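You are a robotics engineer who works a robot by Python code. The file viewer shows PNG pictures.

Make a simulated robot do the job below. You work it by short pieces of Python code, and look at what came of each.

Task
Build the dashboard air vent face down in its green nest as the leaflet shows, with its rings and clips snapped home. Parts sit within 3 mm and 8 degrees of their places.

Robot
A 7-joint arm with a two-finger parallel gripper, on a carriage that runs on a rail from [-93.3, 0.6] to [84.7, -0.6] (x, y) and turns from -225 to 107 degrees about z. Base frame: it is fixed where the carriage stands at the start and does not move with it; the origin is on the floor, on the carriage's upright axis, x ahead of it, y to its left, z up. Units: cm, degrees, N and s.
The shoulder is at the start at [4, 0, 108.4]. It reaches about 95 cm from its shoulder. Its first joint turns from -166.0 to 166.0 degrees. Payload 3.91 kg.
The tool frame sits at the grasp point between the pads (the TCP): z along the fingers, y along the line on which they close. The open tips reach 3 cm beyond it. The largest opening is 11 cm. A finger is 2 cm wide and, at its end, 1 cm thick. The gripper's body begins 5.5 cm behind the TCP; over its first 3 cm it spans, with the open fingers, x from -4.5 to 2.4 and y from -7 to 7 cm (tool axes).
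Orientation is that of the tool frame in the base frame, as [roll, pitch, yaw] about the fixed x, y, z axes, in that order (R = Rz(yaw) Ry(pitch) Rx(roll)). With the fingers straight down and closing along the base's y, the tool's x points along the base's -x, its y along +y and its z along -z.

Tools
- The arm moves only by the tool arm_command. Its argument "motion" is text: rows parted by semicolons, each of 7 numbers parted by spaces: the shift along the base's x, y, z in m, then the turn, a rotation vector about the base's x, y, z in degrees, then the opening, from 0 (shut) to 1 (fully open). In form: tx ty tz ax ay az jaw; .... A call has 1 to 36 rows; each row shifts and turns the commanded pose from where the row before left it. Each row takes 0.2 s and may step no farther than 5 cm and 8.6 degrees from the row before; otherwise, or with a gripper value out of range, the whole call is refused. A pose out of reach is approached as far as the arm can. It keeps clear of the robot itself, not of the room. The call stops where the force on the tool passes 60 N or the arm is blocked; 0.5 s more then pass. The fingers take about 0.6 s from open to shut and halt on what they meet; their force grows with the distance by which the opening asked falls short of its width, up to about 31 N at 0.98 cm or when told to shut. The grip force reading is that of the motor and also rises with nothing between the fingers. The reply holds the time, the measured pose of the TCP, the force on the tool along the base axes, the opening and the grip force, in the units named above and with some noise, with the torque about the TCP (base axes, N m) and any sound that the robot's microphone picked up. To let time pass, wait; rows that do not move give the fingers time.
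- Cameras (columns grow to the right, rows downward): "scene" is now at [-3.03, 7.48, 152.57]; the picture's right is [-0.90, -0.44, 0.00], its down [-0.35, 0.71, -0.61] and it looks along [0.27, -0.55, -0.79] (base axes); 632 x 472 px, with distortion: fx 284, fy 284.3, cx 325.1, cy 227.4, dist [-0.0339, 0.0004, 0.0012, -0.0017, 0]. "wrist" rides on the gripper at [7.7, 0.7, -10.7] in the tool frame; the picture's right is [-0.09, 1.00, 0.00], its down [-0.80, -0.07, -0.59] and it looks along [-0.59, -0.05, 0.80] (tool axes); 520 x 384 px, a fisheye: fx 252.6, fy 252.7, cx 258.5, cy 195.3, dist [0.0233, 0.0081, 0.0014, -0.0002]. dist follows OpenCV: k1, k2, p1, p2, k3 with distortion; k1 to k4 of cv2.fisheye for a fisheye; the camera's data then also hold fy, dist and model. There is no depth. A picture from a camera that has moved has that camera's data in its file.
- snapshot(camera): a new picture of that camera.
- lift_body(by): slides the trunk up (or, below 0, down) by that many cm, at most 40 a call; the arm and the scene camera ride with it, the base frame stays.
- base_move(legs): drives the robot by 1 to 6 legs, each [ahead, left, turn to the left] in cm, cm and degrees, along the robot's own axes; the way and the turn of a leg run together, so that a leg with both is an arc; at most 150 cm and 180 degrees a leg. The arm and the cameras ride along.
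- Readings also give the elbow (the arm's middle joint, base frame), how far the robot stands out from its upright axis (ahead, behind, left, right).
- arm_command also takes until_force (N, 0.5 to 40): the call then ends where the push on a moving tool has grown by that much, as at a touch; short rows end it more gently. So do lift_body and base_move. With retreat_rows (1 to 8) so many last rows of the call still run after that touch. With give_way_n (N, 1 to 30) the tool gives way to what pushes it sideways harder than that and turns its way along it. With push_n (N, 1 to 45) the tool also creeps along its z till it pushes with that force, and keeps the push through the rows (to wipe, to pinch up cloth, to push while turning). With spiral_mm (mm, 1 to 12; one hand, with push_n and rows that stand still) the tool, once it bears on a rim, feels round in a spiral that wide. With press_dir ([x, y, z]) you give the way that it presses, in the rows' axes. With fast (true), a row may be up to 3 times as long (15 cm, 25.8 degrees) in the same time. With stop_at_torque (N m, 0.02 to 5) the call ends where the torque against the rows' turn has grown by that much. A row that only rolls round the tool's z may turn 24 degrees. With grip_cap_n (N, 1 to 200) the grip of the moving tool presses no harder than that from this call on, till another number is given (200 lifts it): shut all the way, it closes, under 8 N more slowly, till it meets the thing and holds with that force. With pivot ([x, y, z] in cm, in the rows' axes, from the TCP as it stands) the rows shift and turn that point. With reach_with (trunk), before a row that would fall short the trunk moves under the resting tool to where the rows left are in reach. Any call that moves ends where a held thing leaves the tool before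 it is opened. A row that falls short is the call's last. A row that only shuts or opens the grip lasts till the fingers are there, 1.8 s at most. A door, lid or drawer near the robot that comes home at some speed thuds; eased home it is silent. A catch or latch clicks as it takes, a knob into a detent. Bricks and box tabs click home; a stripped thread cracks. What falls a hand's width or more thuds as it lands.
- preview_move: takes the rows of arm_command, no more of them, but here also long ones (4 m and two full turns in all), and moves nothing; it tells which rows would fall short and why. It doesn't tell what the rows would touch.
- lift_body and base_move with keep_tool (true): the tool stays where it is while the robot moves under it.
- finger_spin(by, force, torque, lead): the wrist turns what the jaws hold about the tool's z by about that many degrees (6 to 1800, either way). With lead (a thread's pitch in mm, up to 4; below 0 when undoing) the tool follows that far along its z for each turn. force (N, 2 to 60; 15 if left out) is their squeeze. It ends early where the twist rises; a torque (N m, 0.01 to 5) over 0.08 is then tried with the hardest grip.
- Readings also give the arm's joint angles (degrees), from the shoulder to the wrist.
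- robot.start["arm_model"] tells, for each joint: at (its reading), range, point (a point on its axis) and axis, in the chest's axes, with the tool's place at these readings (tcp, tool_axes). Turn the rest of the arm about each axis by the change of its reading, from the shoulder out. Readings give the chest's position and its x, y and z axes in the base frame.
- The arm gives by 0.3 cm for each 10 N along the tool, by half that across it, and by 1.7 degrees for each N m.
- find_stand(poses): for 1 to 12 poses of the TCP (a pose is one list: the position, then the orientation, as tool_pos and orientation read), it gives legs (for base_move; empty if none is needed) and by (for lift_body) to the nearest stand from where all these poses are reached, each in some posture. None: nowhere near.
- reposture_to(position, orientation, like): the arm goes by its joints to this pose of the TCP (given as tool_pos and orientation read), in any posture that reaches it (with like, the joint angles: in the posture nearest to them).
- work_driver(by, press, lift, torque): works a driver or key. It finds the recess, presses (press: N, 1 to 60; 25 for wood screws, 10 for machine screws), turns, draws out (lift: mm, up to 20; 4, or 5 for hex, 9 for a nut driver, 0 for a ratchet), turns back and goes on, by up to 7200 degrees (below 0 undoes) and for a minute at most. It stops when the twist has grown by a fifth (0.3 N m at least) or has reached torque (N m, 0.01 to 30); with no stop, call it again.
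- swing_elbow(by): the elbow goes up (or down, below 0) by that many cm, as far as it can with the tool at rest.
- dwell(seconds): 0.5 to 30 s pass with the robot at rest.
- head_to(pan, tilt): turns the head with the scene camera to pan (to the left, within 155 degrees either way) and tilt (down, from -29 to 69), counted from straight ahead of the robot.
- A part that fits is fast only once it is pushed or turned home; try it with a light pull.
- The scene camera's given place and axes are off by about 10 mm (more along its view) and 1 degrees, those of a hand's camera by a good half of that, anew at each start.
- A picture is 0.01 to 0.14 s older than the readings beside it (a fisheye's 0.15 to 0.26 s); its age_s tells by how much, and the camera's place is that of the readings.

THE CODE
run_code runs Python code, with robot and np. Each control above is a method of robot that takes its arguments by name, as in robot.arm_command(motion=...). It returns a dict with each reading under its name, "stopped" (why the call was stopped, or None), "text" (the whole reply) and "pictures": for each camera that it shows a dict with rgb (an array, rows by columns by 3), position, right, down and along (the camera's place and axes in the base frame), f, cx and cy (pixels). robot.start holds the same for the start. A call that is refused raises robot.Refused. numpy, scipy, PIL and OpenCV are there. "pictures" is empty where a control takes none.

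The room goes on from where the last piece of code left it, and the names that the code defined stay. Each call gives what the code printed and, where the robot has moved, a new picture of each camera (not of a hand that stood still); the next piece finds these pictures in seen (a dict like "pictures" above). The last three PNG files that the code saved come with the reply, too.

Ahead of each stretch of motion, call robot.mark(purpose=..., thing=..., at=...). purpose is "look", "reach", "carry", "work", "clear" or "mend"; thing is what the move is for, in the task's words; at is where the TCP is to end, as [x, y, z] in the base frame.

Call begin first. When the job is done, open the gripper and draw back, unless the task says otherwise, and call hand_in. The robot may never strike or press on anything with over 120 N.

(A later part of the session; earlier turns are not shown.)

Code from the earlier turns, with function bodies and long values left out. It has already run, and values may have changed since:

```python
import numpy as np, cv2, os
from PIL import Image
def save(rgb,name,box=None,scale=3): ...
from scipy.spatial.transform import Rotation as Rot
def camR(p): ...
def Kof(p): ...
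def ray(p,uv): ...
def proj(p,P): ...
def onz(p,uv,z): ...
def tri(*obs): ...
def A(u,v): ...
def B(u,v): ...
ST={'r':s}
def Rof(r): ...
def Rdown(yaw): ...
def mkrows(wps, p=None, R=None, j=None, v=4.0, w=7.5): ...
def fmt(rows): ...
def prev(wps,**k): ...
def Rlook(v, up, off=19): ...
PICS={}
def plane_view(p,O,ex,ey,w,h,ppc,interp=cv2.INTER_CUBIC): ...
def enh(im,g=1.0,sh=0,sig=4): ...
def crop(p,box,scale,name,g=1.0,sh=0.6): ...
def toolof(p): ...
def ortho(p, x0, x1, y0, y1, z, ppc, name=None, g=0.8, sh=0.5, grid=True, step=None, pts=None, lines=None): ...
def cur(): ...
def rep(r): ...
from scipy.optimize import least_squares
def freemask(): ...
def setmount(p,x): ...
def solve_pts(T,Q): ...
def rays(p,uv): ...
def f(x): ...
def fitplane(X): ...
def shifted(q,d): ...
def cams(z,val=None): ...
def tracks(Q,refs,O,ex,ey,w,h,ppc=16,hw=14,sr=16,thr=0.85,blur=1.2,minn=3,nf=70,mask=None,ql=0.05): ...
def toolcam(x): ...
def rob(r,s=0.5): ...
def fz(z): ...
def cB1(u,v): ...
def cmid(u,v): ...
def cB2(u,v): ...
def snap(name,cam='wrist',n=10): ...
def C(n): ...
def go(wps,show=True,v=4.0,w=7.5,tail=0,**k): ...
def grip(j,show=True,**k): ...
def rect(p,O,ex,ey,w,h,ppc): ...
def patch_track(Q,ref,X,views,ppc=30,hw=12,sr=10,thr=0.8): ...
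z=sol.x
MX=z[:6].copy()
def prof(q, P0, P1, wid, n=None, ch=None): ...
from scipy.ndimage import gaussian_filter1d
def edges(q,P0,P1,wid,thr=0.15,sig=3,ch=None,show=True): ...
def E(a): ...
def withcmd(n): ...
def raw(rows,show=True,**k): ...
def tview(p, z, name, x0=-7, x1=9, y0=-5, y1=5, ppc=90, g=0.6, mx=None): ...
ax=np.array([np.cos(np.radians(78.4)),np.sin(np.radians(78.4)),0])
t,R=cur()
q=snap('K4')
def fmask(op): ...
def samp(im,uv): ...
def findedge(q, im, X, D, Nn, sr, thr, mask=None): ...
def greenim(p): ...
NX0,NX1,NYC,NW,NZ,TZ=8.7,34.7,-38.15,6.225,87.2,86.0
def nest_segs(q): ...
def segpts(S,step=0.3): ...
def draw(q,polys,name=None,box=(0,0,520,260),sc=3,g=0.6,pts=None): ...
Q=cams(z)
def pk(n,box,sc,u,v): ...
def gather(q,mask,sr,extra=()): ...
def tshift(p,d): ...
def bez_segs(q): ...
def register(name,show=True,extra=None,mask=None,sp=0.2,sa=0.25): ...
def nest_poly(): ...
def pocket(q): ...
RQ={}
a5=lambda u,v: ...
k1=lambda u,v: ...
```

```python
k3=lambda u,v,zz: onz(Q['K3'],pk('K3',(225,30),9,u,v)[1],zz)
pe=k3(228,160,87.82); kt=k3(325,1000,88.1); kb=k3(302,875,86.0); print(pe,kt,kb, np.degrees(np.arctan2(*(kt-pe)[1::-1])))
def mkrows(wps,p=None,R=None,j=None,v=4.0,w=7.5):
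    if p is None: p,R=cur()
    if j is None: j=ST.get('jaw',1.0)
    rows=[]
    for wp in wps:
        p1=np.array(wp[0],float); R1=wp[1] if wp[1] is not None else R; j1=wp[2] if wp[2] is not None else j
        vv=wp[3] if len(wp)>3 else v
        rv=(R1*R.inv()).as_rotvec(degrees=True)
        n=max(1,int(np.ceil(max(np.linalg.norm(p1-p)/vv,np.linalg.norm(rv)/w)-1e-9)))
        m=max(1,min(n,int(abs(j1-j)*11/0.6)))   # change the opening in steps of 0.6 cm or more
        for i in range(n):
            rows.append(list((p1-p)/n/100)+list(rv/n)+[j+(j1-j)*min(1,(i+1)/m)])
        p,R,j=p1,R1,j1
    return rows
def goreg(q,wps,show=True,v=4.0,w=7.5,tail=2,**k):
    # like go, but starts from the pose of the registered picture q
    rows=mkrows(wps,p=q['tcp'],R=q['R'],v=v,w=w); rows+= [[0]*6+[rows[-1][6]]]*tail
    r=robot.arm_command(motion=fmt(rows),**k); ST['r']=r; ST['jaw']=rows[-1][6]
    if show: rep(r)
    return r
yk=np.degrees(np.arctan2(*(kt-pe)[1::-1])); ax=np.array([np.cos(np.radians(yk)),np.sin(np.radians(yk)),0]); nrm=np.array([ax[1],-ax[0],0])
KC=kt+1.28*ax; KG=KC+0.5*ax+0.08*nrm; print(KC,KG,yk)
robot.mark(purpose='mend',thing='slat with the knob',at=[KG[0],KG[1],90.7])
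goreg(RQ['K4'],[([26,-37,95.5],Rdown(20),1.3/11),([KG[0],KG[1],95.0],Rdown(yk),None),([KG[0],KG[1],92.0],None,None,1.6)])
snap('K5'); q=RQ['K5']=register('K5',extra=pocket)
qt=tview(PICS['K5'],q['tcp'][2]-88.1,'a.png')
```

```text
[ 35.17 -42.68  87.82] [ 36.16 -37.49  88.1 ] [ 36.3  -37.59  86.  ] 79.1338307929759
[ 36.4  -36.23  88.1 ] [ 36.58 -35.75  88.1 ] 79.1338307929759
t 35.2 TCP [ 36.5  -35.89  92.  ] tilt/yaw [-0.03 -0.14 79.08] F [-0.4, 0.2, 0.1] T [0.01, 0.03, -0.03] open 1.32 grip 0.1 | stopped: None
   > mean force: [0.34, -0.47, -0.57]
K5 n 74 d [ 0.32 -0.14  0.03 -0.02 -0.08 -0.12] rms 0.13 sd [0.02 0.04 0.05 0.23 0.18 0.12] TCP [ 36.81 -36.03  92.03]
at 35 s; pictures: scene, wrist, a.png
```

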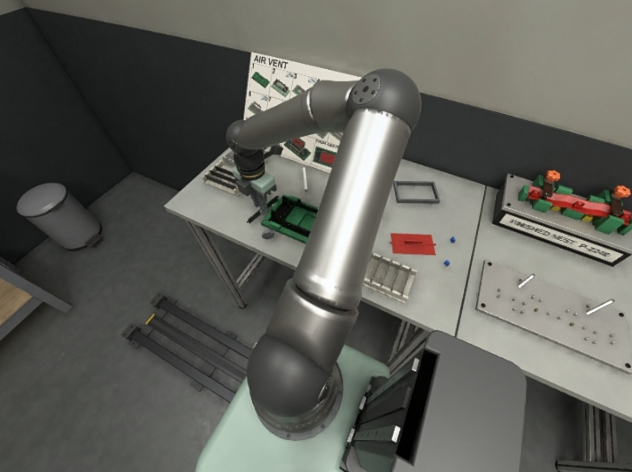

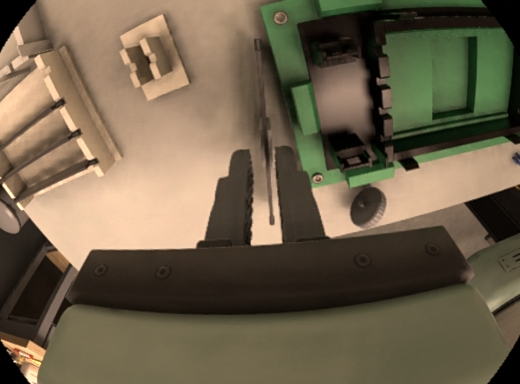

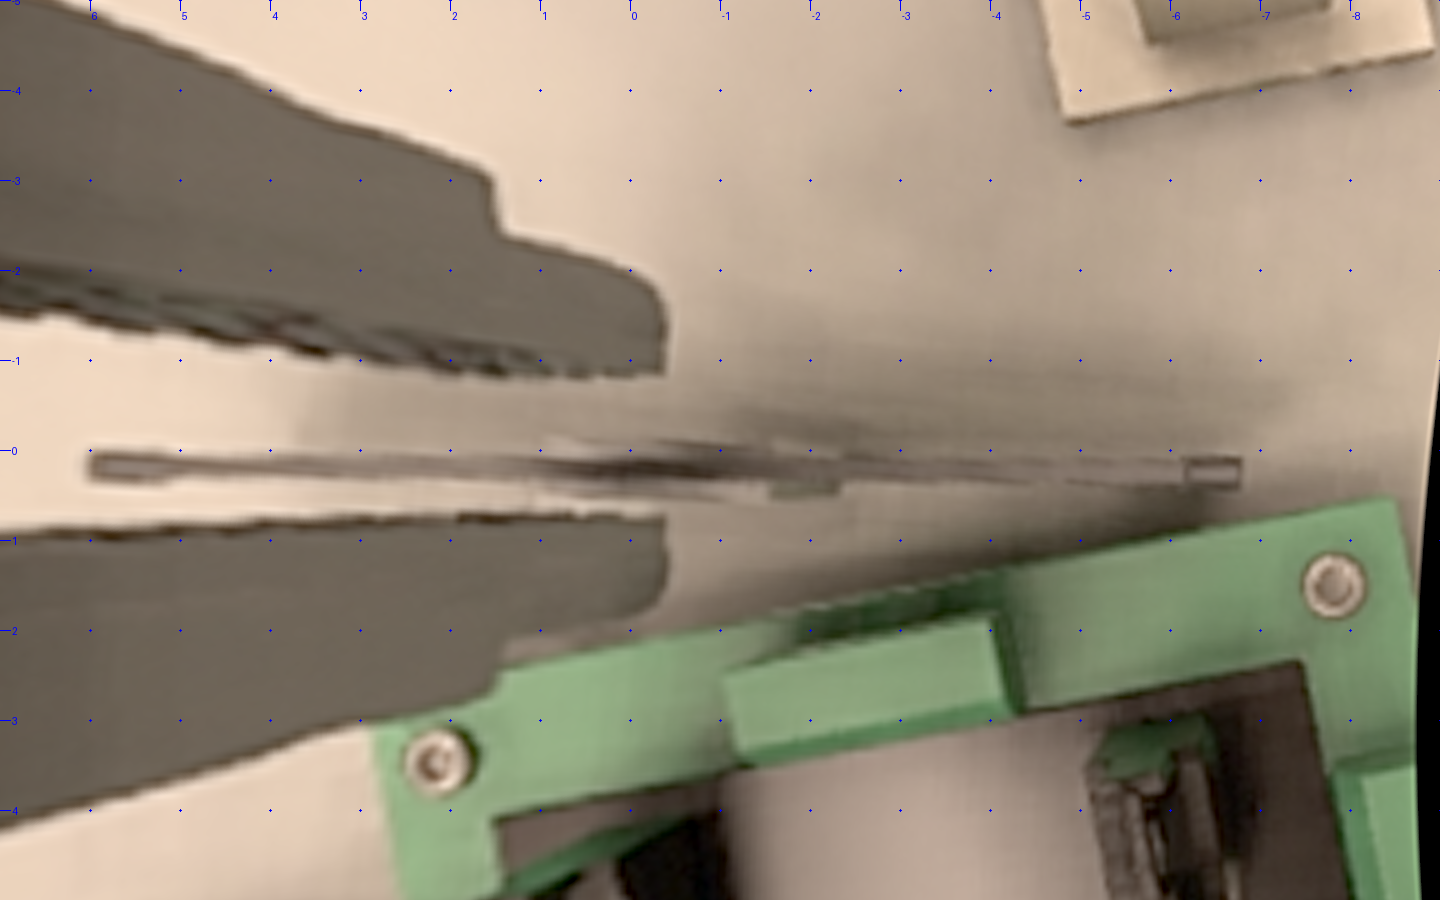

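```python
q=RQ['K5']; t=q['tcp']
r=goreg(q,[(t-0.2*nrm+[0,0,-0.3],None,None),(t-0.2*nrm+[0,0,-1.4],None,None,0.55)],tail=0,until_force=4)
if not r['stopped']:
    r=grip(0)
    snap('K6'); q=RQ['K6']=register('K6',extra=pocket)
    qt=tview(PICS['K6'],q['tcp'][2]-87.82,'a.png')
```

```text
t 36.4 TCP [ 36.27 -35.79  90.62] tilt/yaw [-0.09 -0.21 79.04] F [-0.5, -0.3, 0.0] T [-0.01, -0.03, 0.0] open 1.32 grip 0.1 | stopped: None
t 37.0 TCP [ 36.28 -35.81  90.62] tilt/yaw [-0.09 -0.2  79.03] F [0.2, 0.4, -0.4] T [-0.02, 0.01, 0.0] open 0.62 grip 31.1 | stopped: None
   > mean force: [0.09, 0.1, -0.31]
K6 n 73 d [ 0.33 -0.05 -0.1  -0.03 -0.04 -0.07] rms 0.08 sd [0.02 0.06 0.06 0.24 0.18 0.14] TCP [ 36.6  -35.86  90.51]
at 37 s; pictures: scene, wrist, a.png
```

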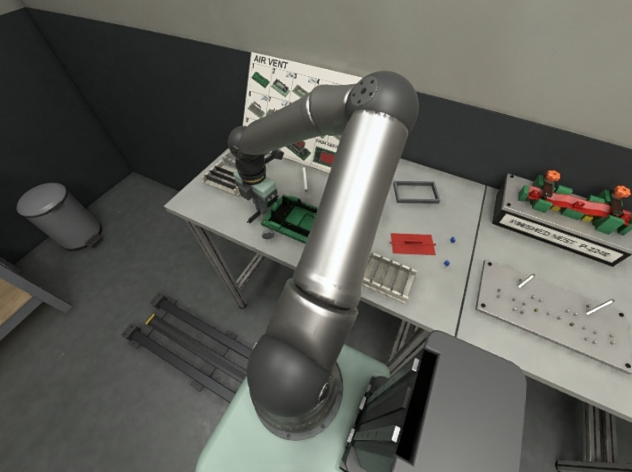

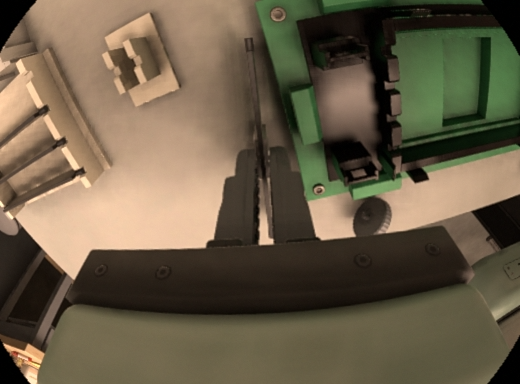

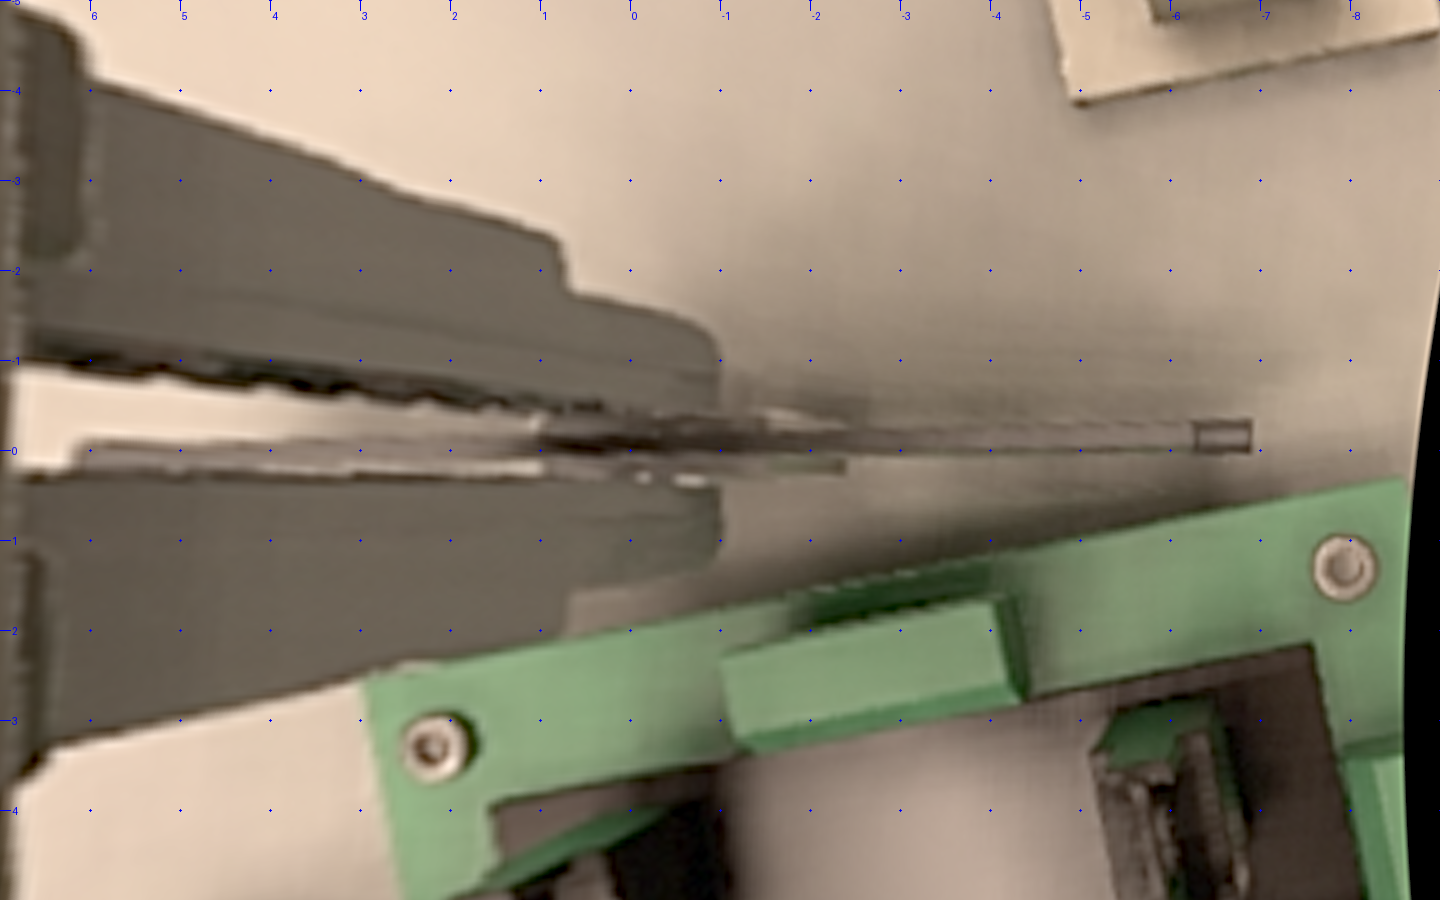

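```python
ortho(RQ['N5'],14,31,-43.5,-32.8,89.05,85,'b.png',g=0.45,step=1)
ortho(RQ['K1'],24,34,-43.5,-32.8,89.05,85,'c.png',g=0.5,step=1)
robot.mark(purpose='carry',thing='slat with the knob',at=[23.08,-37.25,91.35])
q=RQ['K6']; t=q['tcp']
goreg(q,[(t+[0.15,0,1.6],None,None,1.6),(t+[-0.3,0,5.2],None,None,3.6),([23.08,-37.25,95.5],Rdown(-0.5),None),([23.08,-37.25,92.7],None,None,1.5)])
snap('K7'); q=RQ['K7']=register('K7',extra=pocket)
ortho(q,14,31,-43.5,-32.8,89.05,85,'a.png',g=0.5,step=1)
```

```text
t 40.8 TCP [ 22.68 -37.16  92.81] tilt/yaw [ 0.3   0.17 -0.48] F [0.5, -0.7, -0.5] T [0.01, 0.02, -0.02] open 0.62 grip 30.8 | stopped: None
   > mean force: [0.11, 0.18, -0.08]
K7 n 82 d [ 0.01 -0.1   0.08 -0.03  0.06 -0.15] rms 0.09 sd [0.09 0.04 0.02 0.25 0.19 0.1 ] TCP [ 22.69 -37.26  92.89]
at 41 s; pictures: scene, wrist, b.png, c.png, a.png
```

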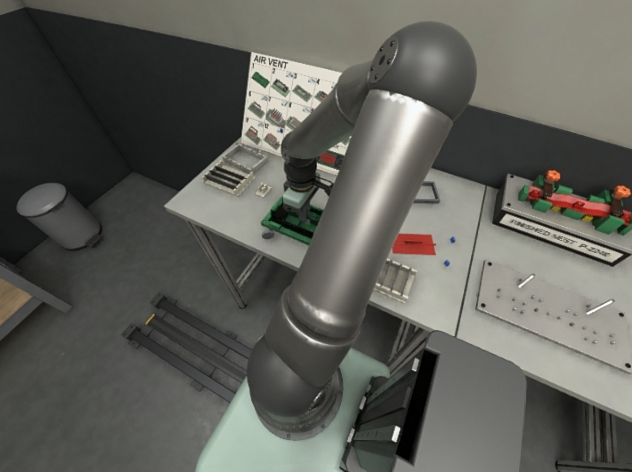

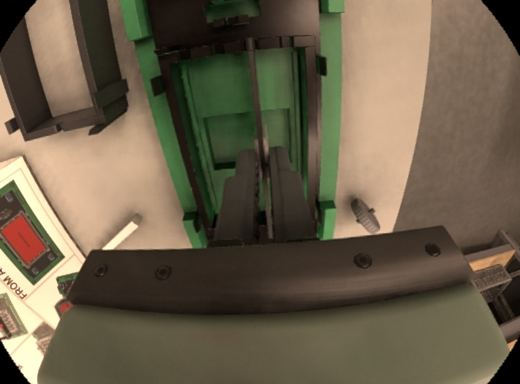

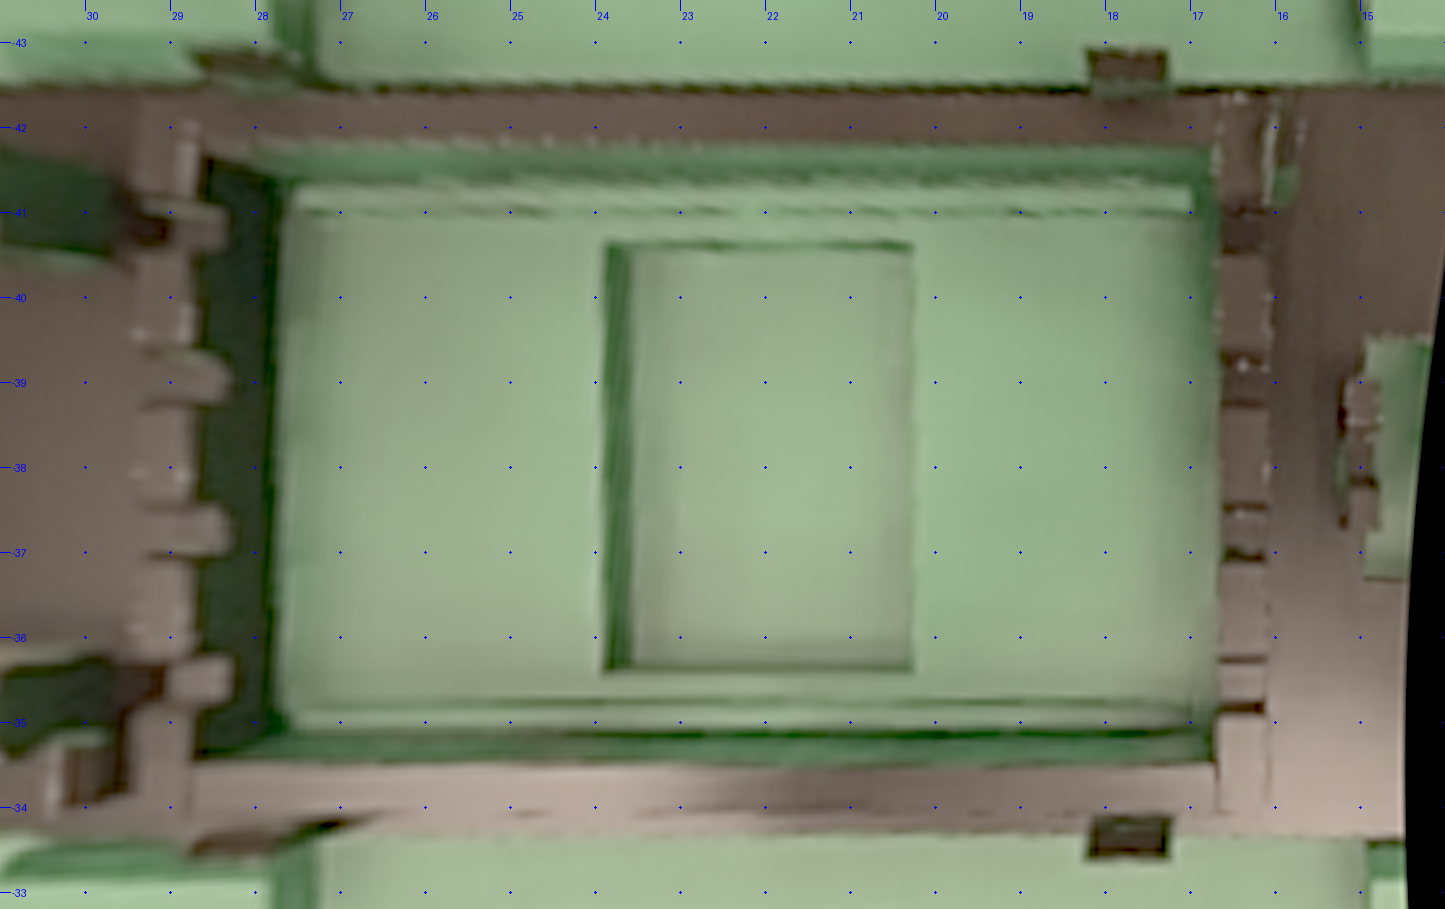

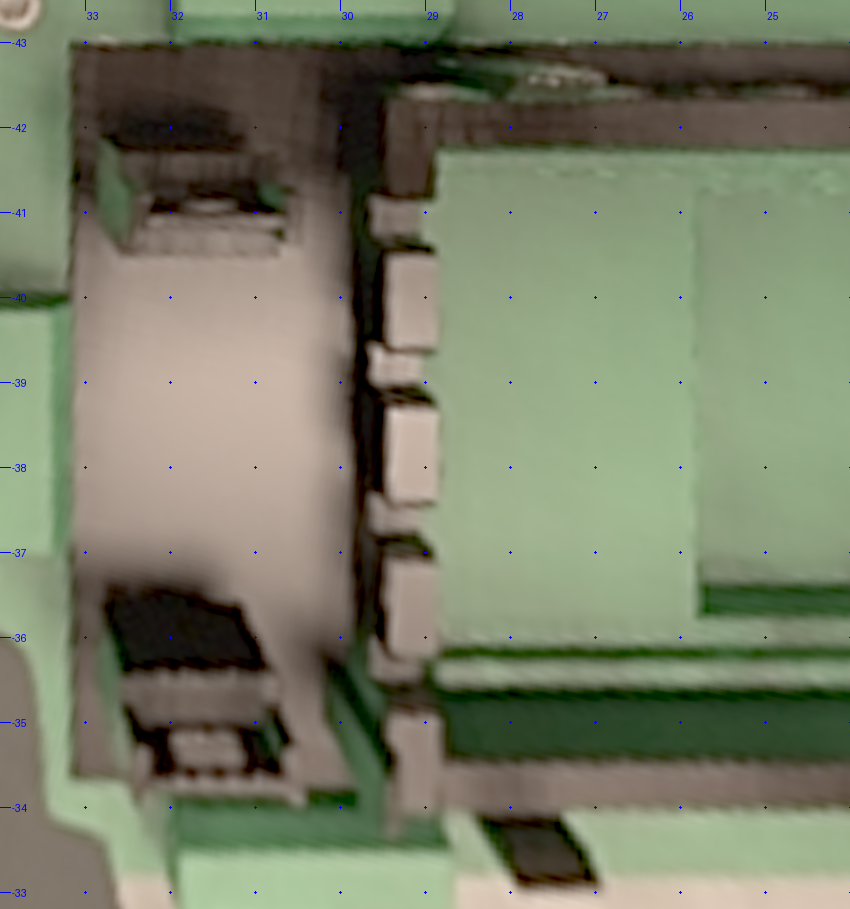

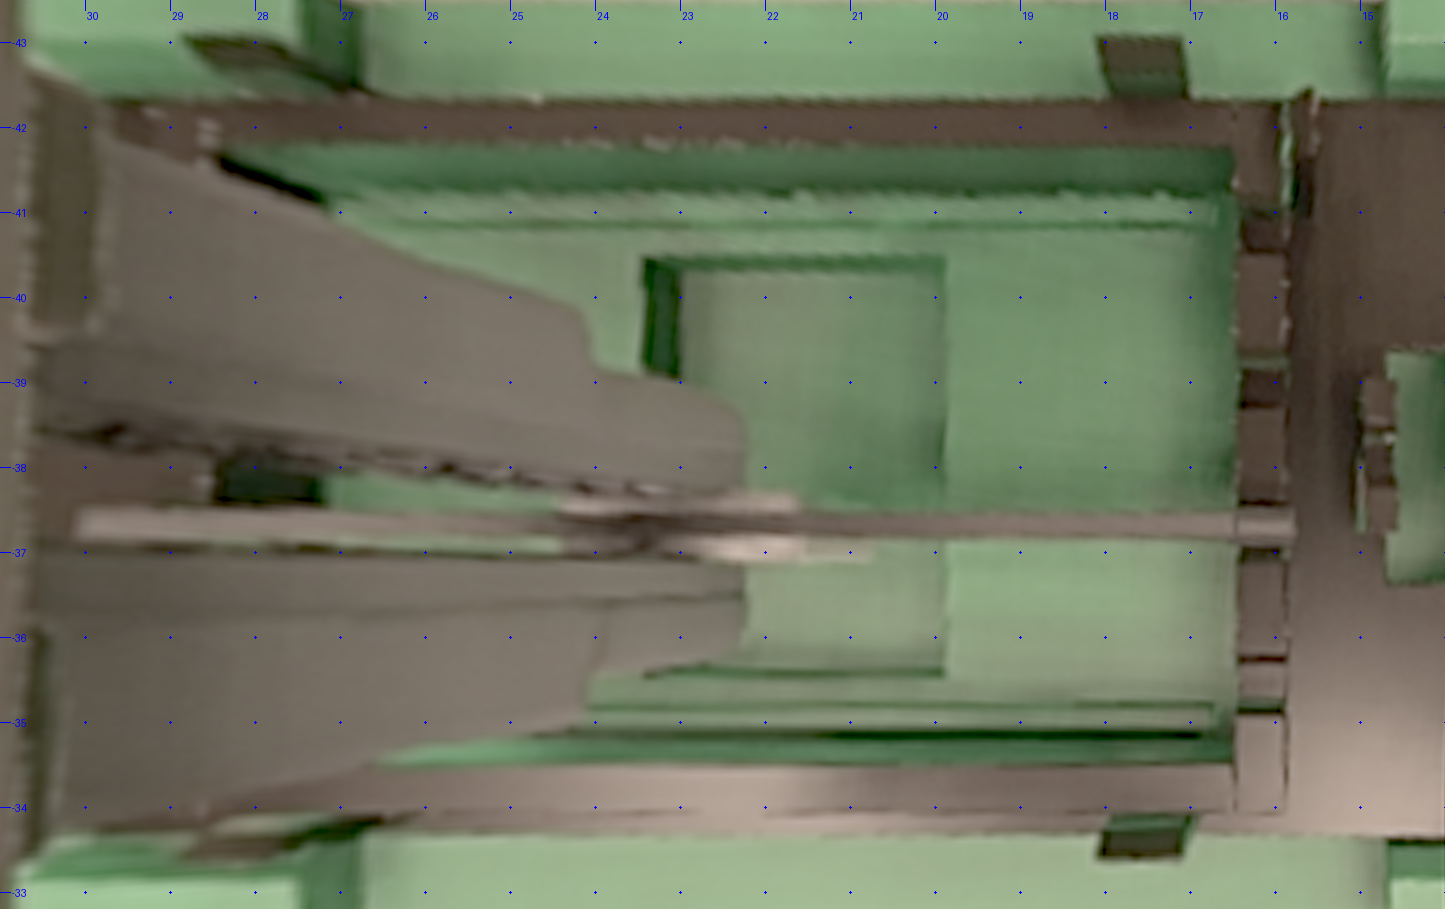

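```python
r=raw([[0.2,0.06,-0.2]]+[[0,0,-0.3]]*5,until_force=3)
r=raw([[0,0,0]]*2)
snap('K8'); q=RQ['K8']=register('K8',extra=pocket)
ortho(q,14,31,-43.5,-32.8,89.05,85,'a.png',g=0.5,step=1)
```

```text
t 42.6 TCP [ 23.12 -37.13  91.51] tilt/yaw [ 0.19  0.02 -0.36] F [0.0, 0.6, -0.1] T [0.0, -0.06, 0.0] open 0.62 grip 30.9 | stopped: stopped in row 6: the force on the tool changed by as much as was asked; the commanded pose now lies on the row's line, as far along as the tool got
   > stopped in row 6: the force on the tool changed by as much as was asked; the commanded pose now lies on the row's line, as far along as the tool got
t 43.1 TCP [ 23.11 -37.13  91.51] tilt/yaw [ 0.2   0.03 -0.38] F [1.1, 0.0, 0.9] T [0.0, -0.03, 0.03] open 0.62 grip 30.7 | stopped: None
   > mean force: [0.02, -0.01, 0.25]
K8 n 80 d [ 0.   -0.06  0.01 -0.01  0.12 -0.15] rms 0.09 sd [0.2  0.03 0.02 0.25 0.18 0.1 ] TCP [ 23.11 -37.2   91.53]
at 43 s; pictures: scene, wrist, a.png
```

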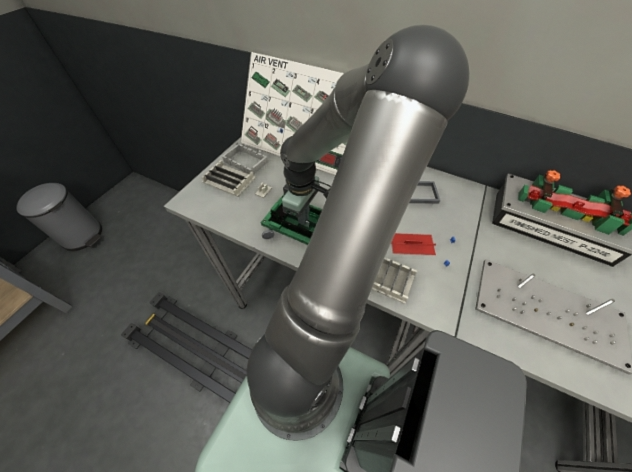

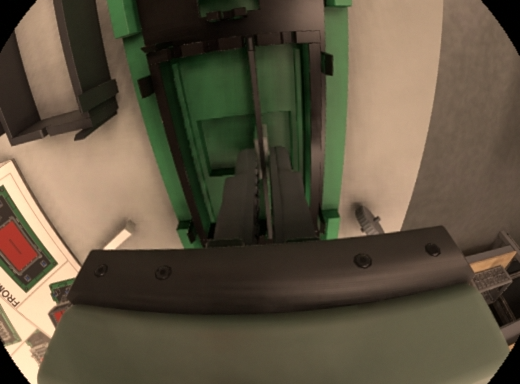

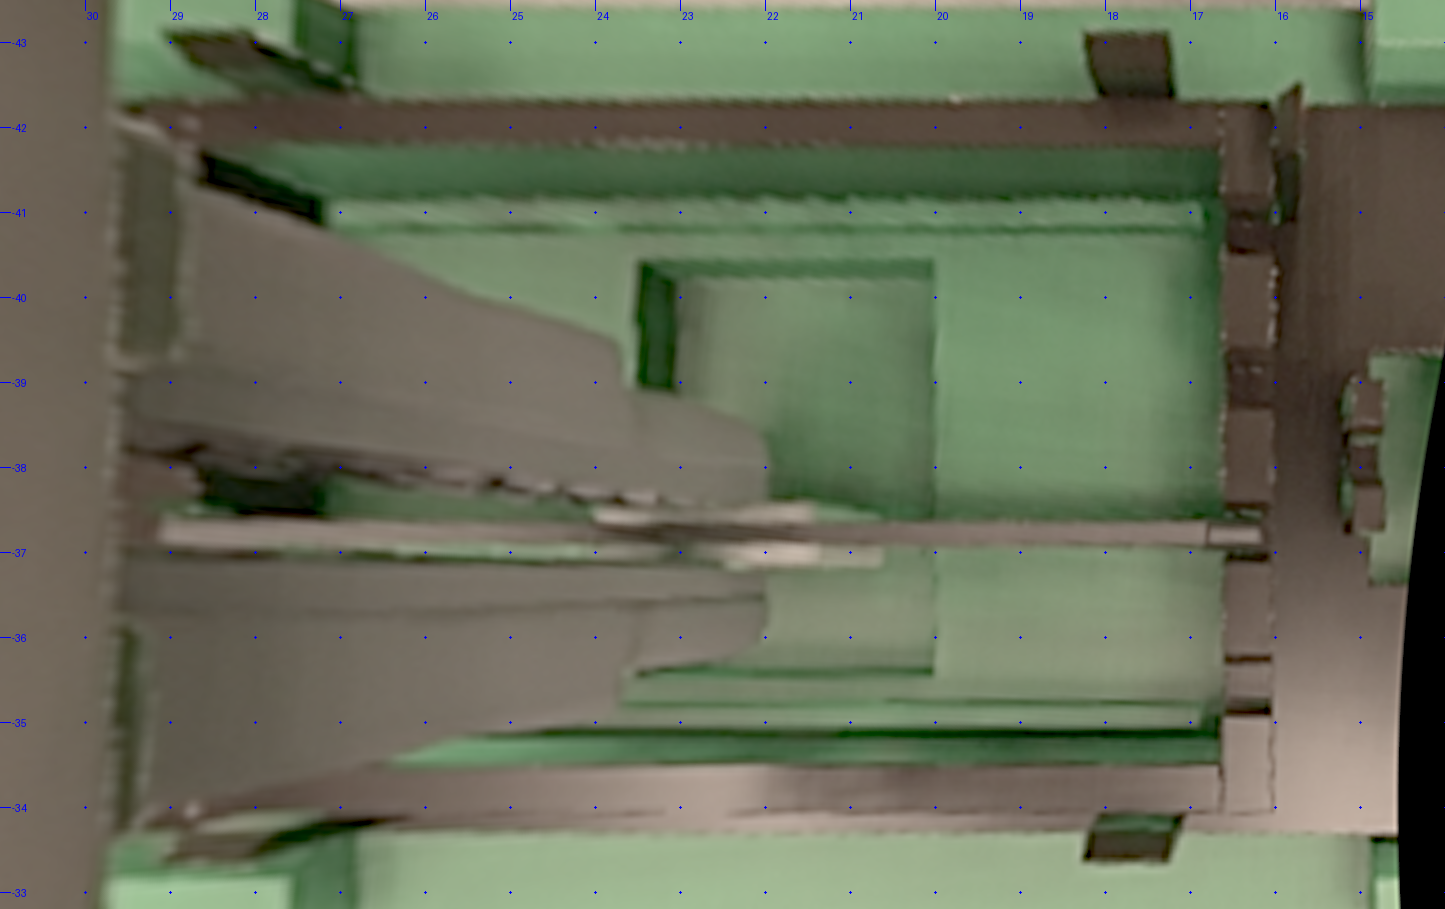

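```python
def nest_segs(q):
    c=q['position']; S=[]
    for sg in (-1,1):
        y=NYC+sg*NW; zz=NZ if sg*(c[1]-y)<0 else TZ
        for a,b in ((15.6,27.4),(32.8,34.5),(8.9,10.8)):
            S.append(([a,y,zz],[b,y,zz],[0,-sg,0]))
    for x,sg in ((NX0,-1),(NX1,1)):
        zz=NZ if sg*(c[0]-x)<0 else TZ
        for a,b in ((-6,-2.2),(2.2,6)): S.append(([x,NYC+a,zz],[x,NYC+b,zz],[-sg,0,0]))
    return S
q=RQ['N5']; edges(q,[14,-43.7,88.35],[16,-43.7,88.35],[0,0.2,0]); edges(q,[14,-32.6,88.35],[16,-32.6,88.35],[0,0.2,0]); edges(q,[27,-43.7,88.35],[29.5,-43.7,88.35],[0,0.2,0]); edges(q,[27,-32.6,88.35],[29.5,-32.6,88.35],[0,0.2,0])
Q.update(RQ); Q['B3']=C('B3'); Q['B4']=C('B4')
ortho(Q['K1'],45,64,-49,-36,88.8,70,'a.png',g=0.8,step=1)
ortho(Q['B3'],45,64,-49,-36,88.8,70,'b.png',g=0.8,step=1)
ortho(Q['B1'],45,64,-49,-36,88.8,70,'c.png',g=0.8,step=1)
```

```text
[(14.81, -3.6), (15.11, 1.1), (15.4, 1.2)]
[(14.37, 13.3), (14.79, -4.9)]
[(27.27, -0.7), (27.69, -1.2), (28.32, 2.7)]
[(27.67, -2.9), (28.3, 3.6)]
at 43 s; pictures: a.png, b.png, c.png
```

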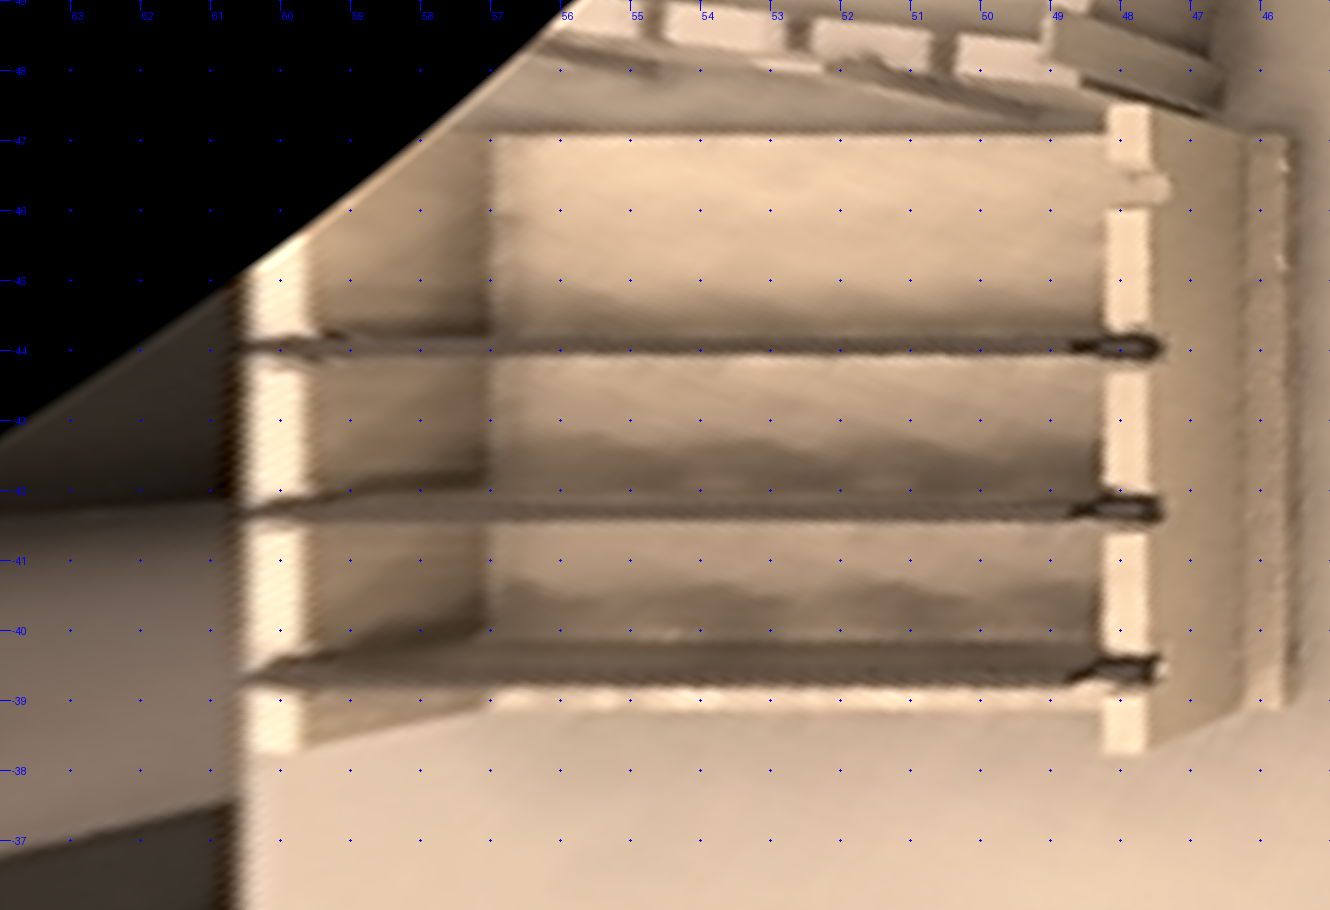

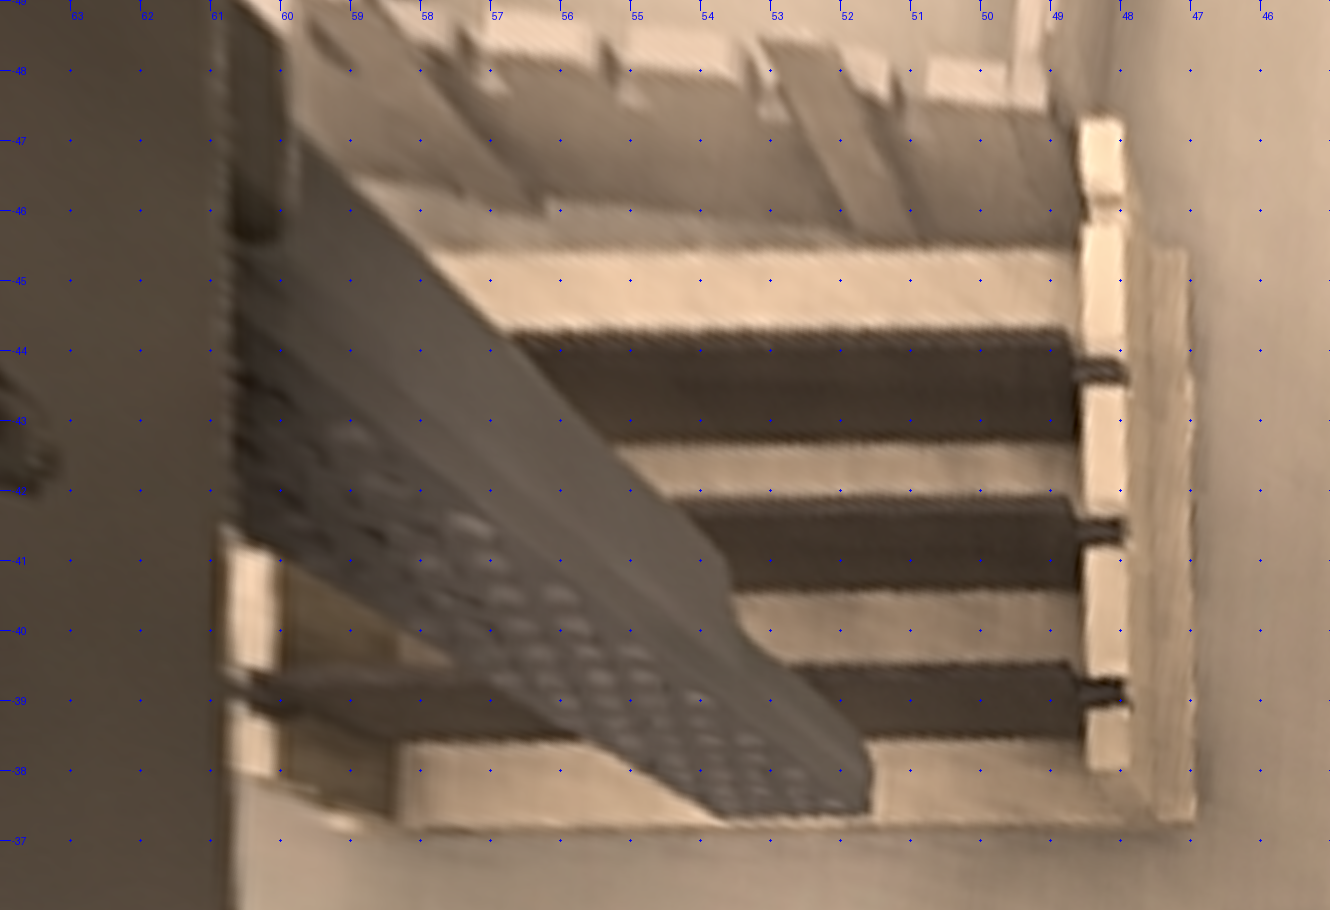

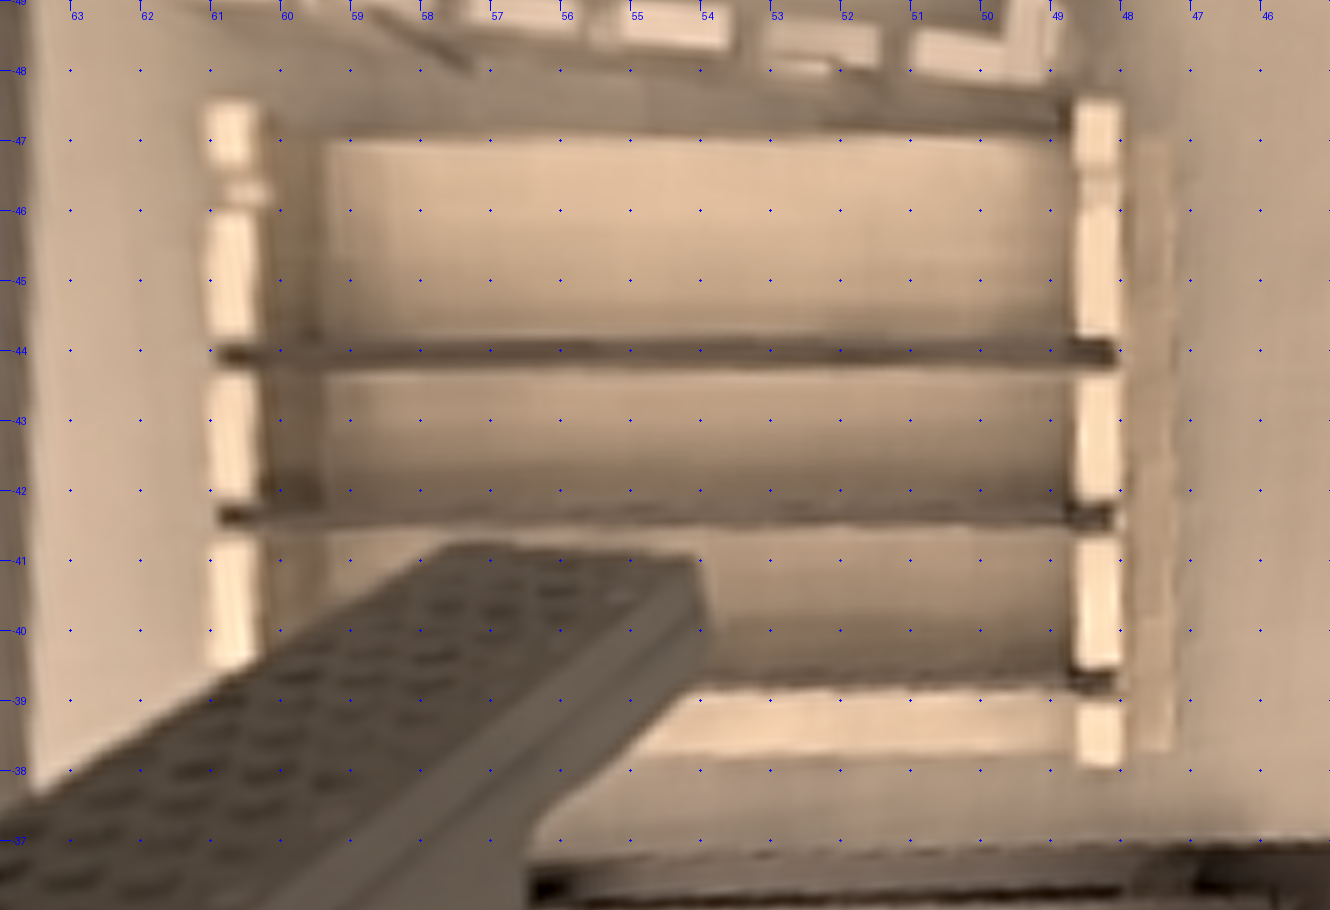

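```python
robot.mark(purpose='clear',thing='slat with the knob',at=[23.1,-37.2,94.5])
grip(1.4/11,show=False)
t,R=cur()
go([(t+[0,0,2.4],None,None,1.3)],tail=2)
snap('K9'); q=RQ['K9']=register('K9',extra=pocket)
ortho(q,14,31,-43.5,-32.8,89.05,85,'a.png',g=0.5,step=1)
```

```text
t 44.6 TCP [ 23.11 -37.23  93.88] tilt/yaw [ 0.2   0.13 -0.4 ] F [0.4, -0.2, 0.3] T [-0.02, 0.02, 0.01] open 1.43 grip 0.0 | stopped: None
   > mean force: [0.35, -0.01, 0.21]
K9 n 85 d [-0.01  0.01  0.04  0.01  0.05 -0.17] rms 0.09 sd [0.04 0.04 0.02 0.24 0.19 0.11] TCP [ 23.1  -37.21  93.92]
at 45 s; pictures: scene, wrist, a.png
```

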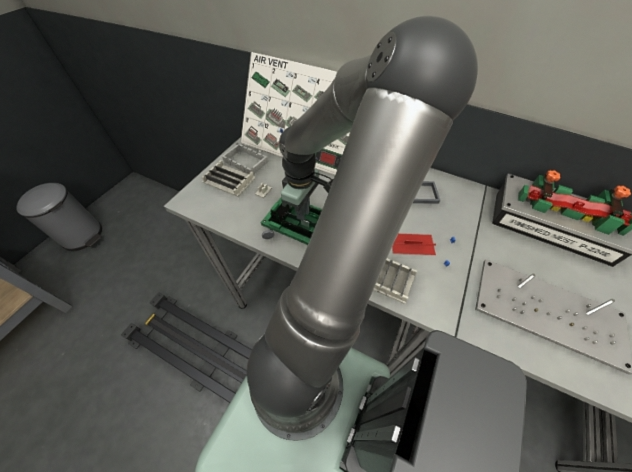

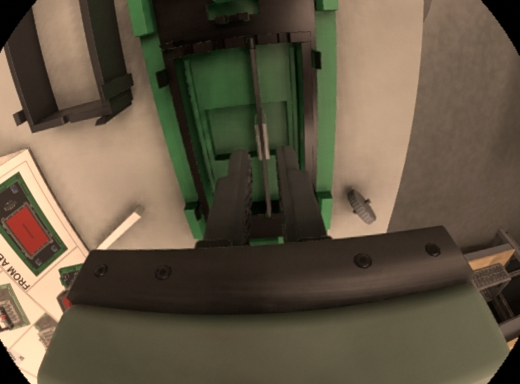

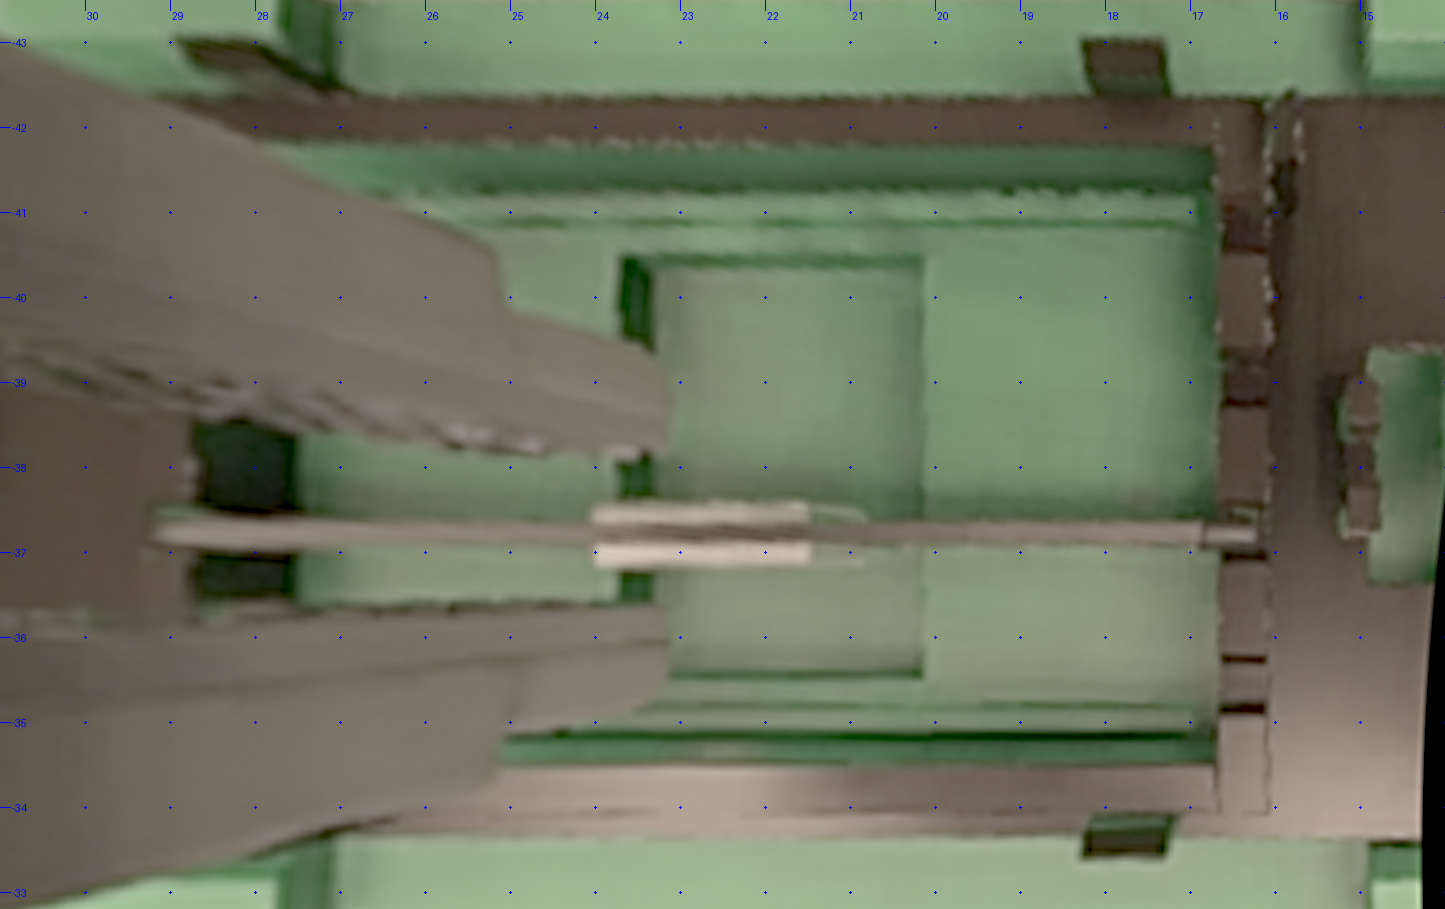

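```python
robot.mark(purpose='reach',thing='slat',at=[54.63,-39.33,91.3])
q=RQ['K9']
goreg(q,[([26,-37.5,95],None,None),([52.5,-39.3,95],Rdown(0),None),([54.63,-39.33,94],None,None),([54.63,-39.33,92.4],None,None,1.6)])
q=snap('R1')
qt=tview(PICS['R1'],q['tcp'][2]-88.3,'a.png',x0=-8,x1=8,y0=-6,y1=3)
def tcam(name):
    q=dict(PICS[name]); q['tcp']=np.zeros(3); q['R']=Rdown(0); return setmount(q,MX)
zz=-(q['tcp'][2]-88.3)
edges(qt,[-8,-1.2,zz],[8,-1.2,zz],[0,0.2,0]); edges(qt,[-8,-3.5,zz],[8,-3.5,zz],[0,0.2,0])
for x in (-4.5,5): edges(qt,[x,-0.7,zz+0.5],[x,0.7,zz+0.5],[0.4,0,0])
```

```text
t 47.1 TCP [ 54.52 -39.04  92.64] tilt/yaw [-0.04  0.17  0.09] F [-0.9, 0.2, 0.3] T [0.04, -0.01, 0.04] open 1.43 grip 0.1 | stopped: None
   > mean force: [-0.04, -0.25, -0.98]
[(-7.32, 3.6), (-6.76, 5.6), (-6.15, -12.6), (5.92, 5.3), (6.58, -2.0)]
[(-7.31, 2.9), (-6.77, 6.0), (-6.15, -11.4)]
[(-0.1, 8.3)]
[(-0.55, 0.6), (-0.33, 0.8), (-0.04, 1.2), (0.24, 0.4), (0.44, 0.3)]
at 47 s; pictures: scene, wrist, a.png
```

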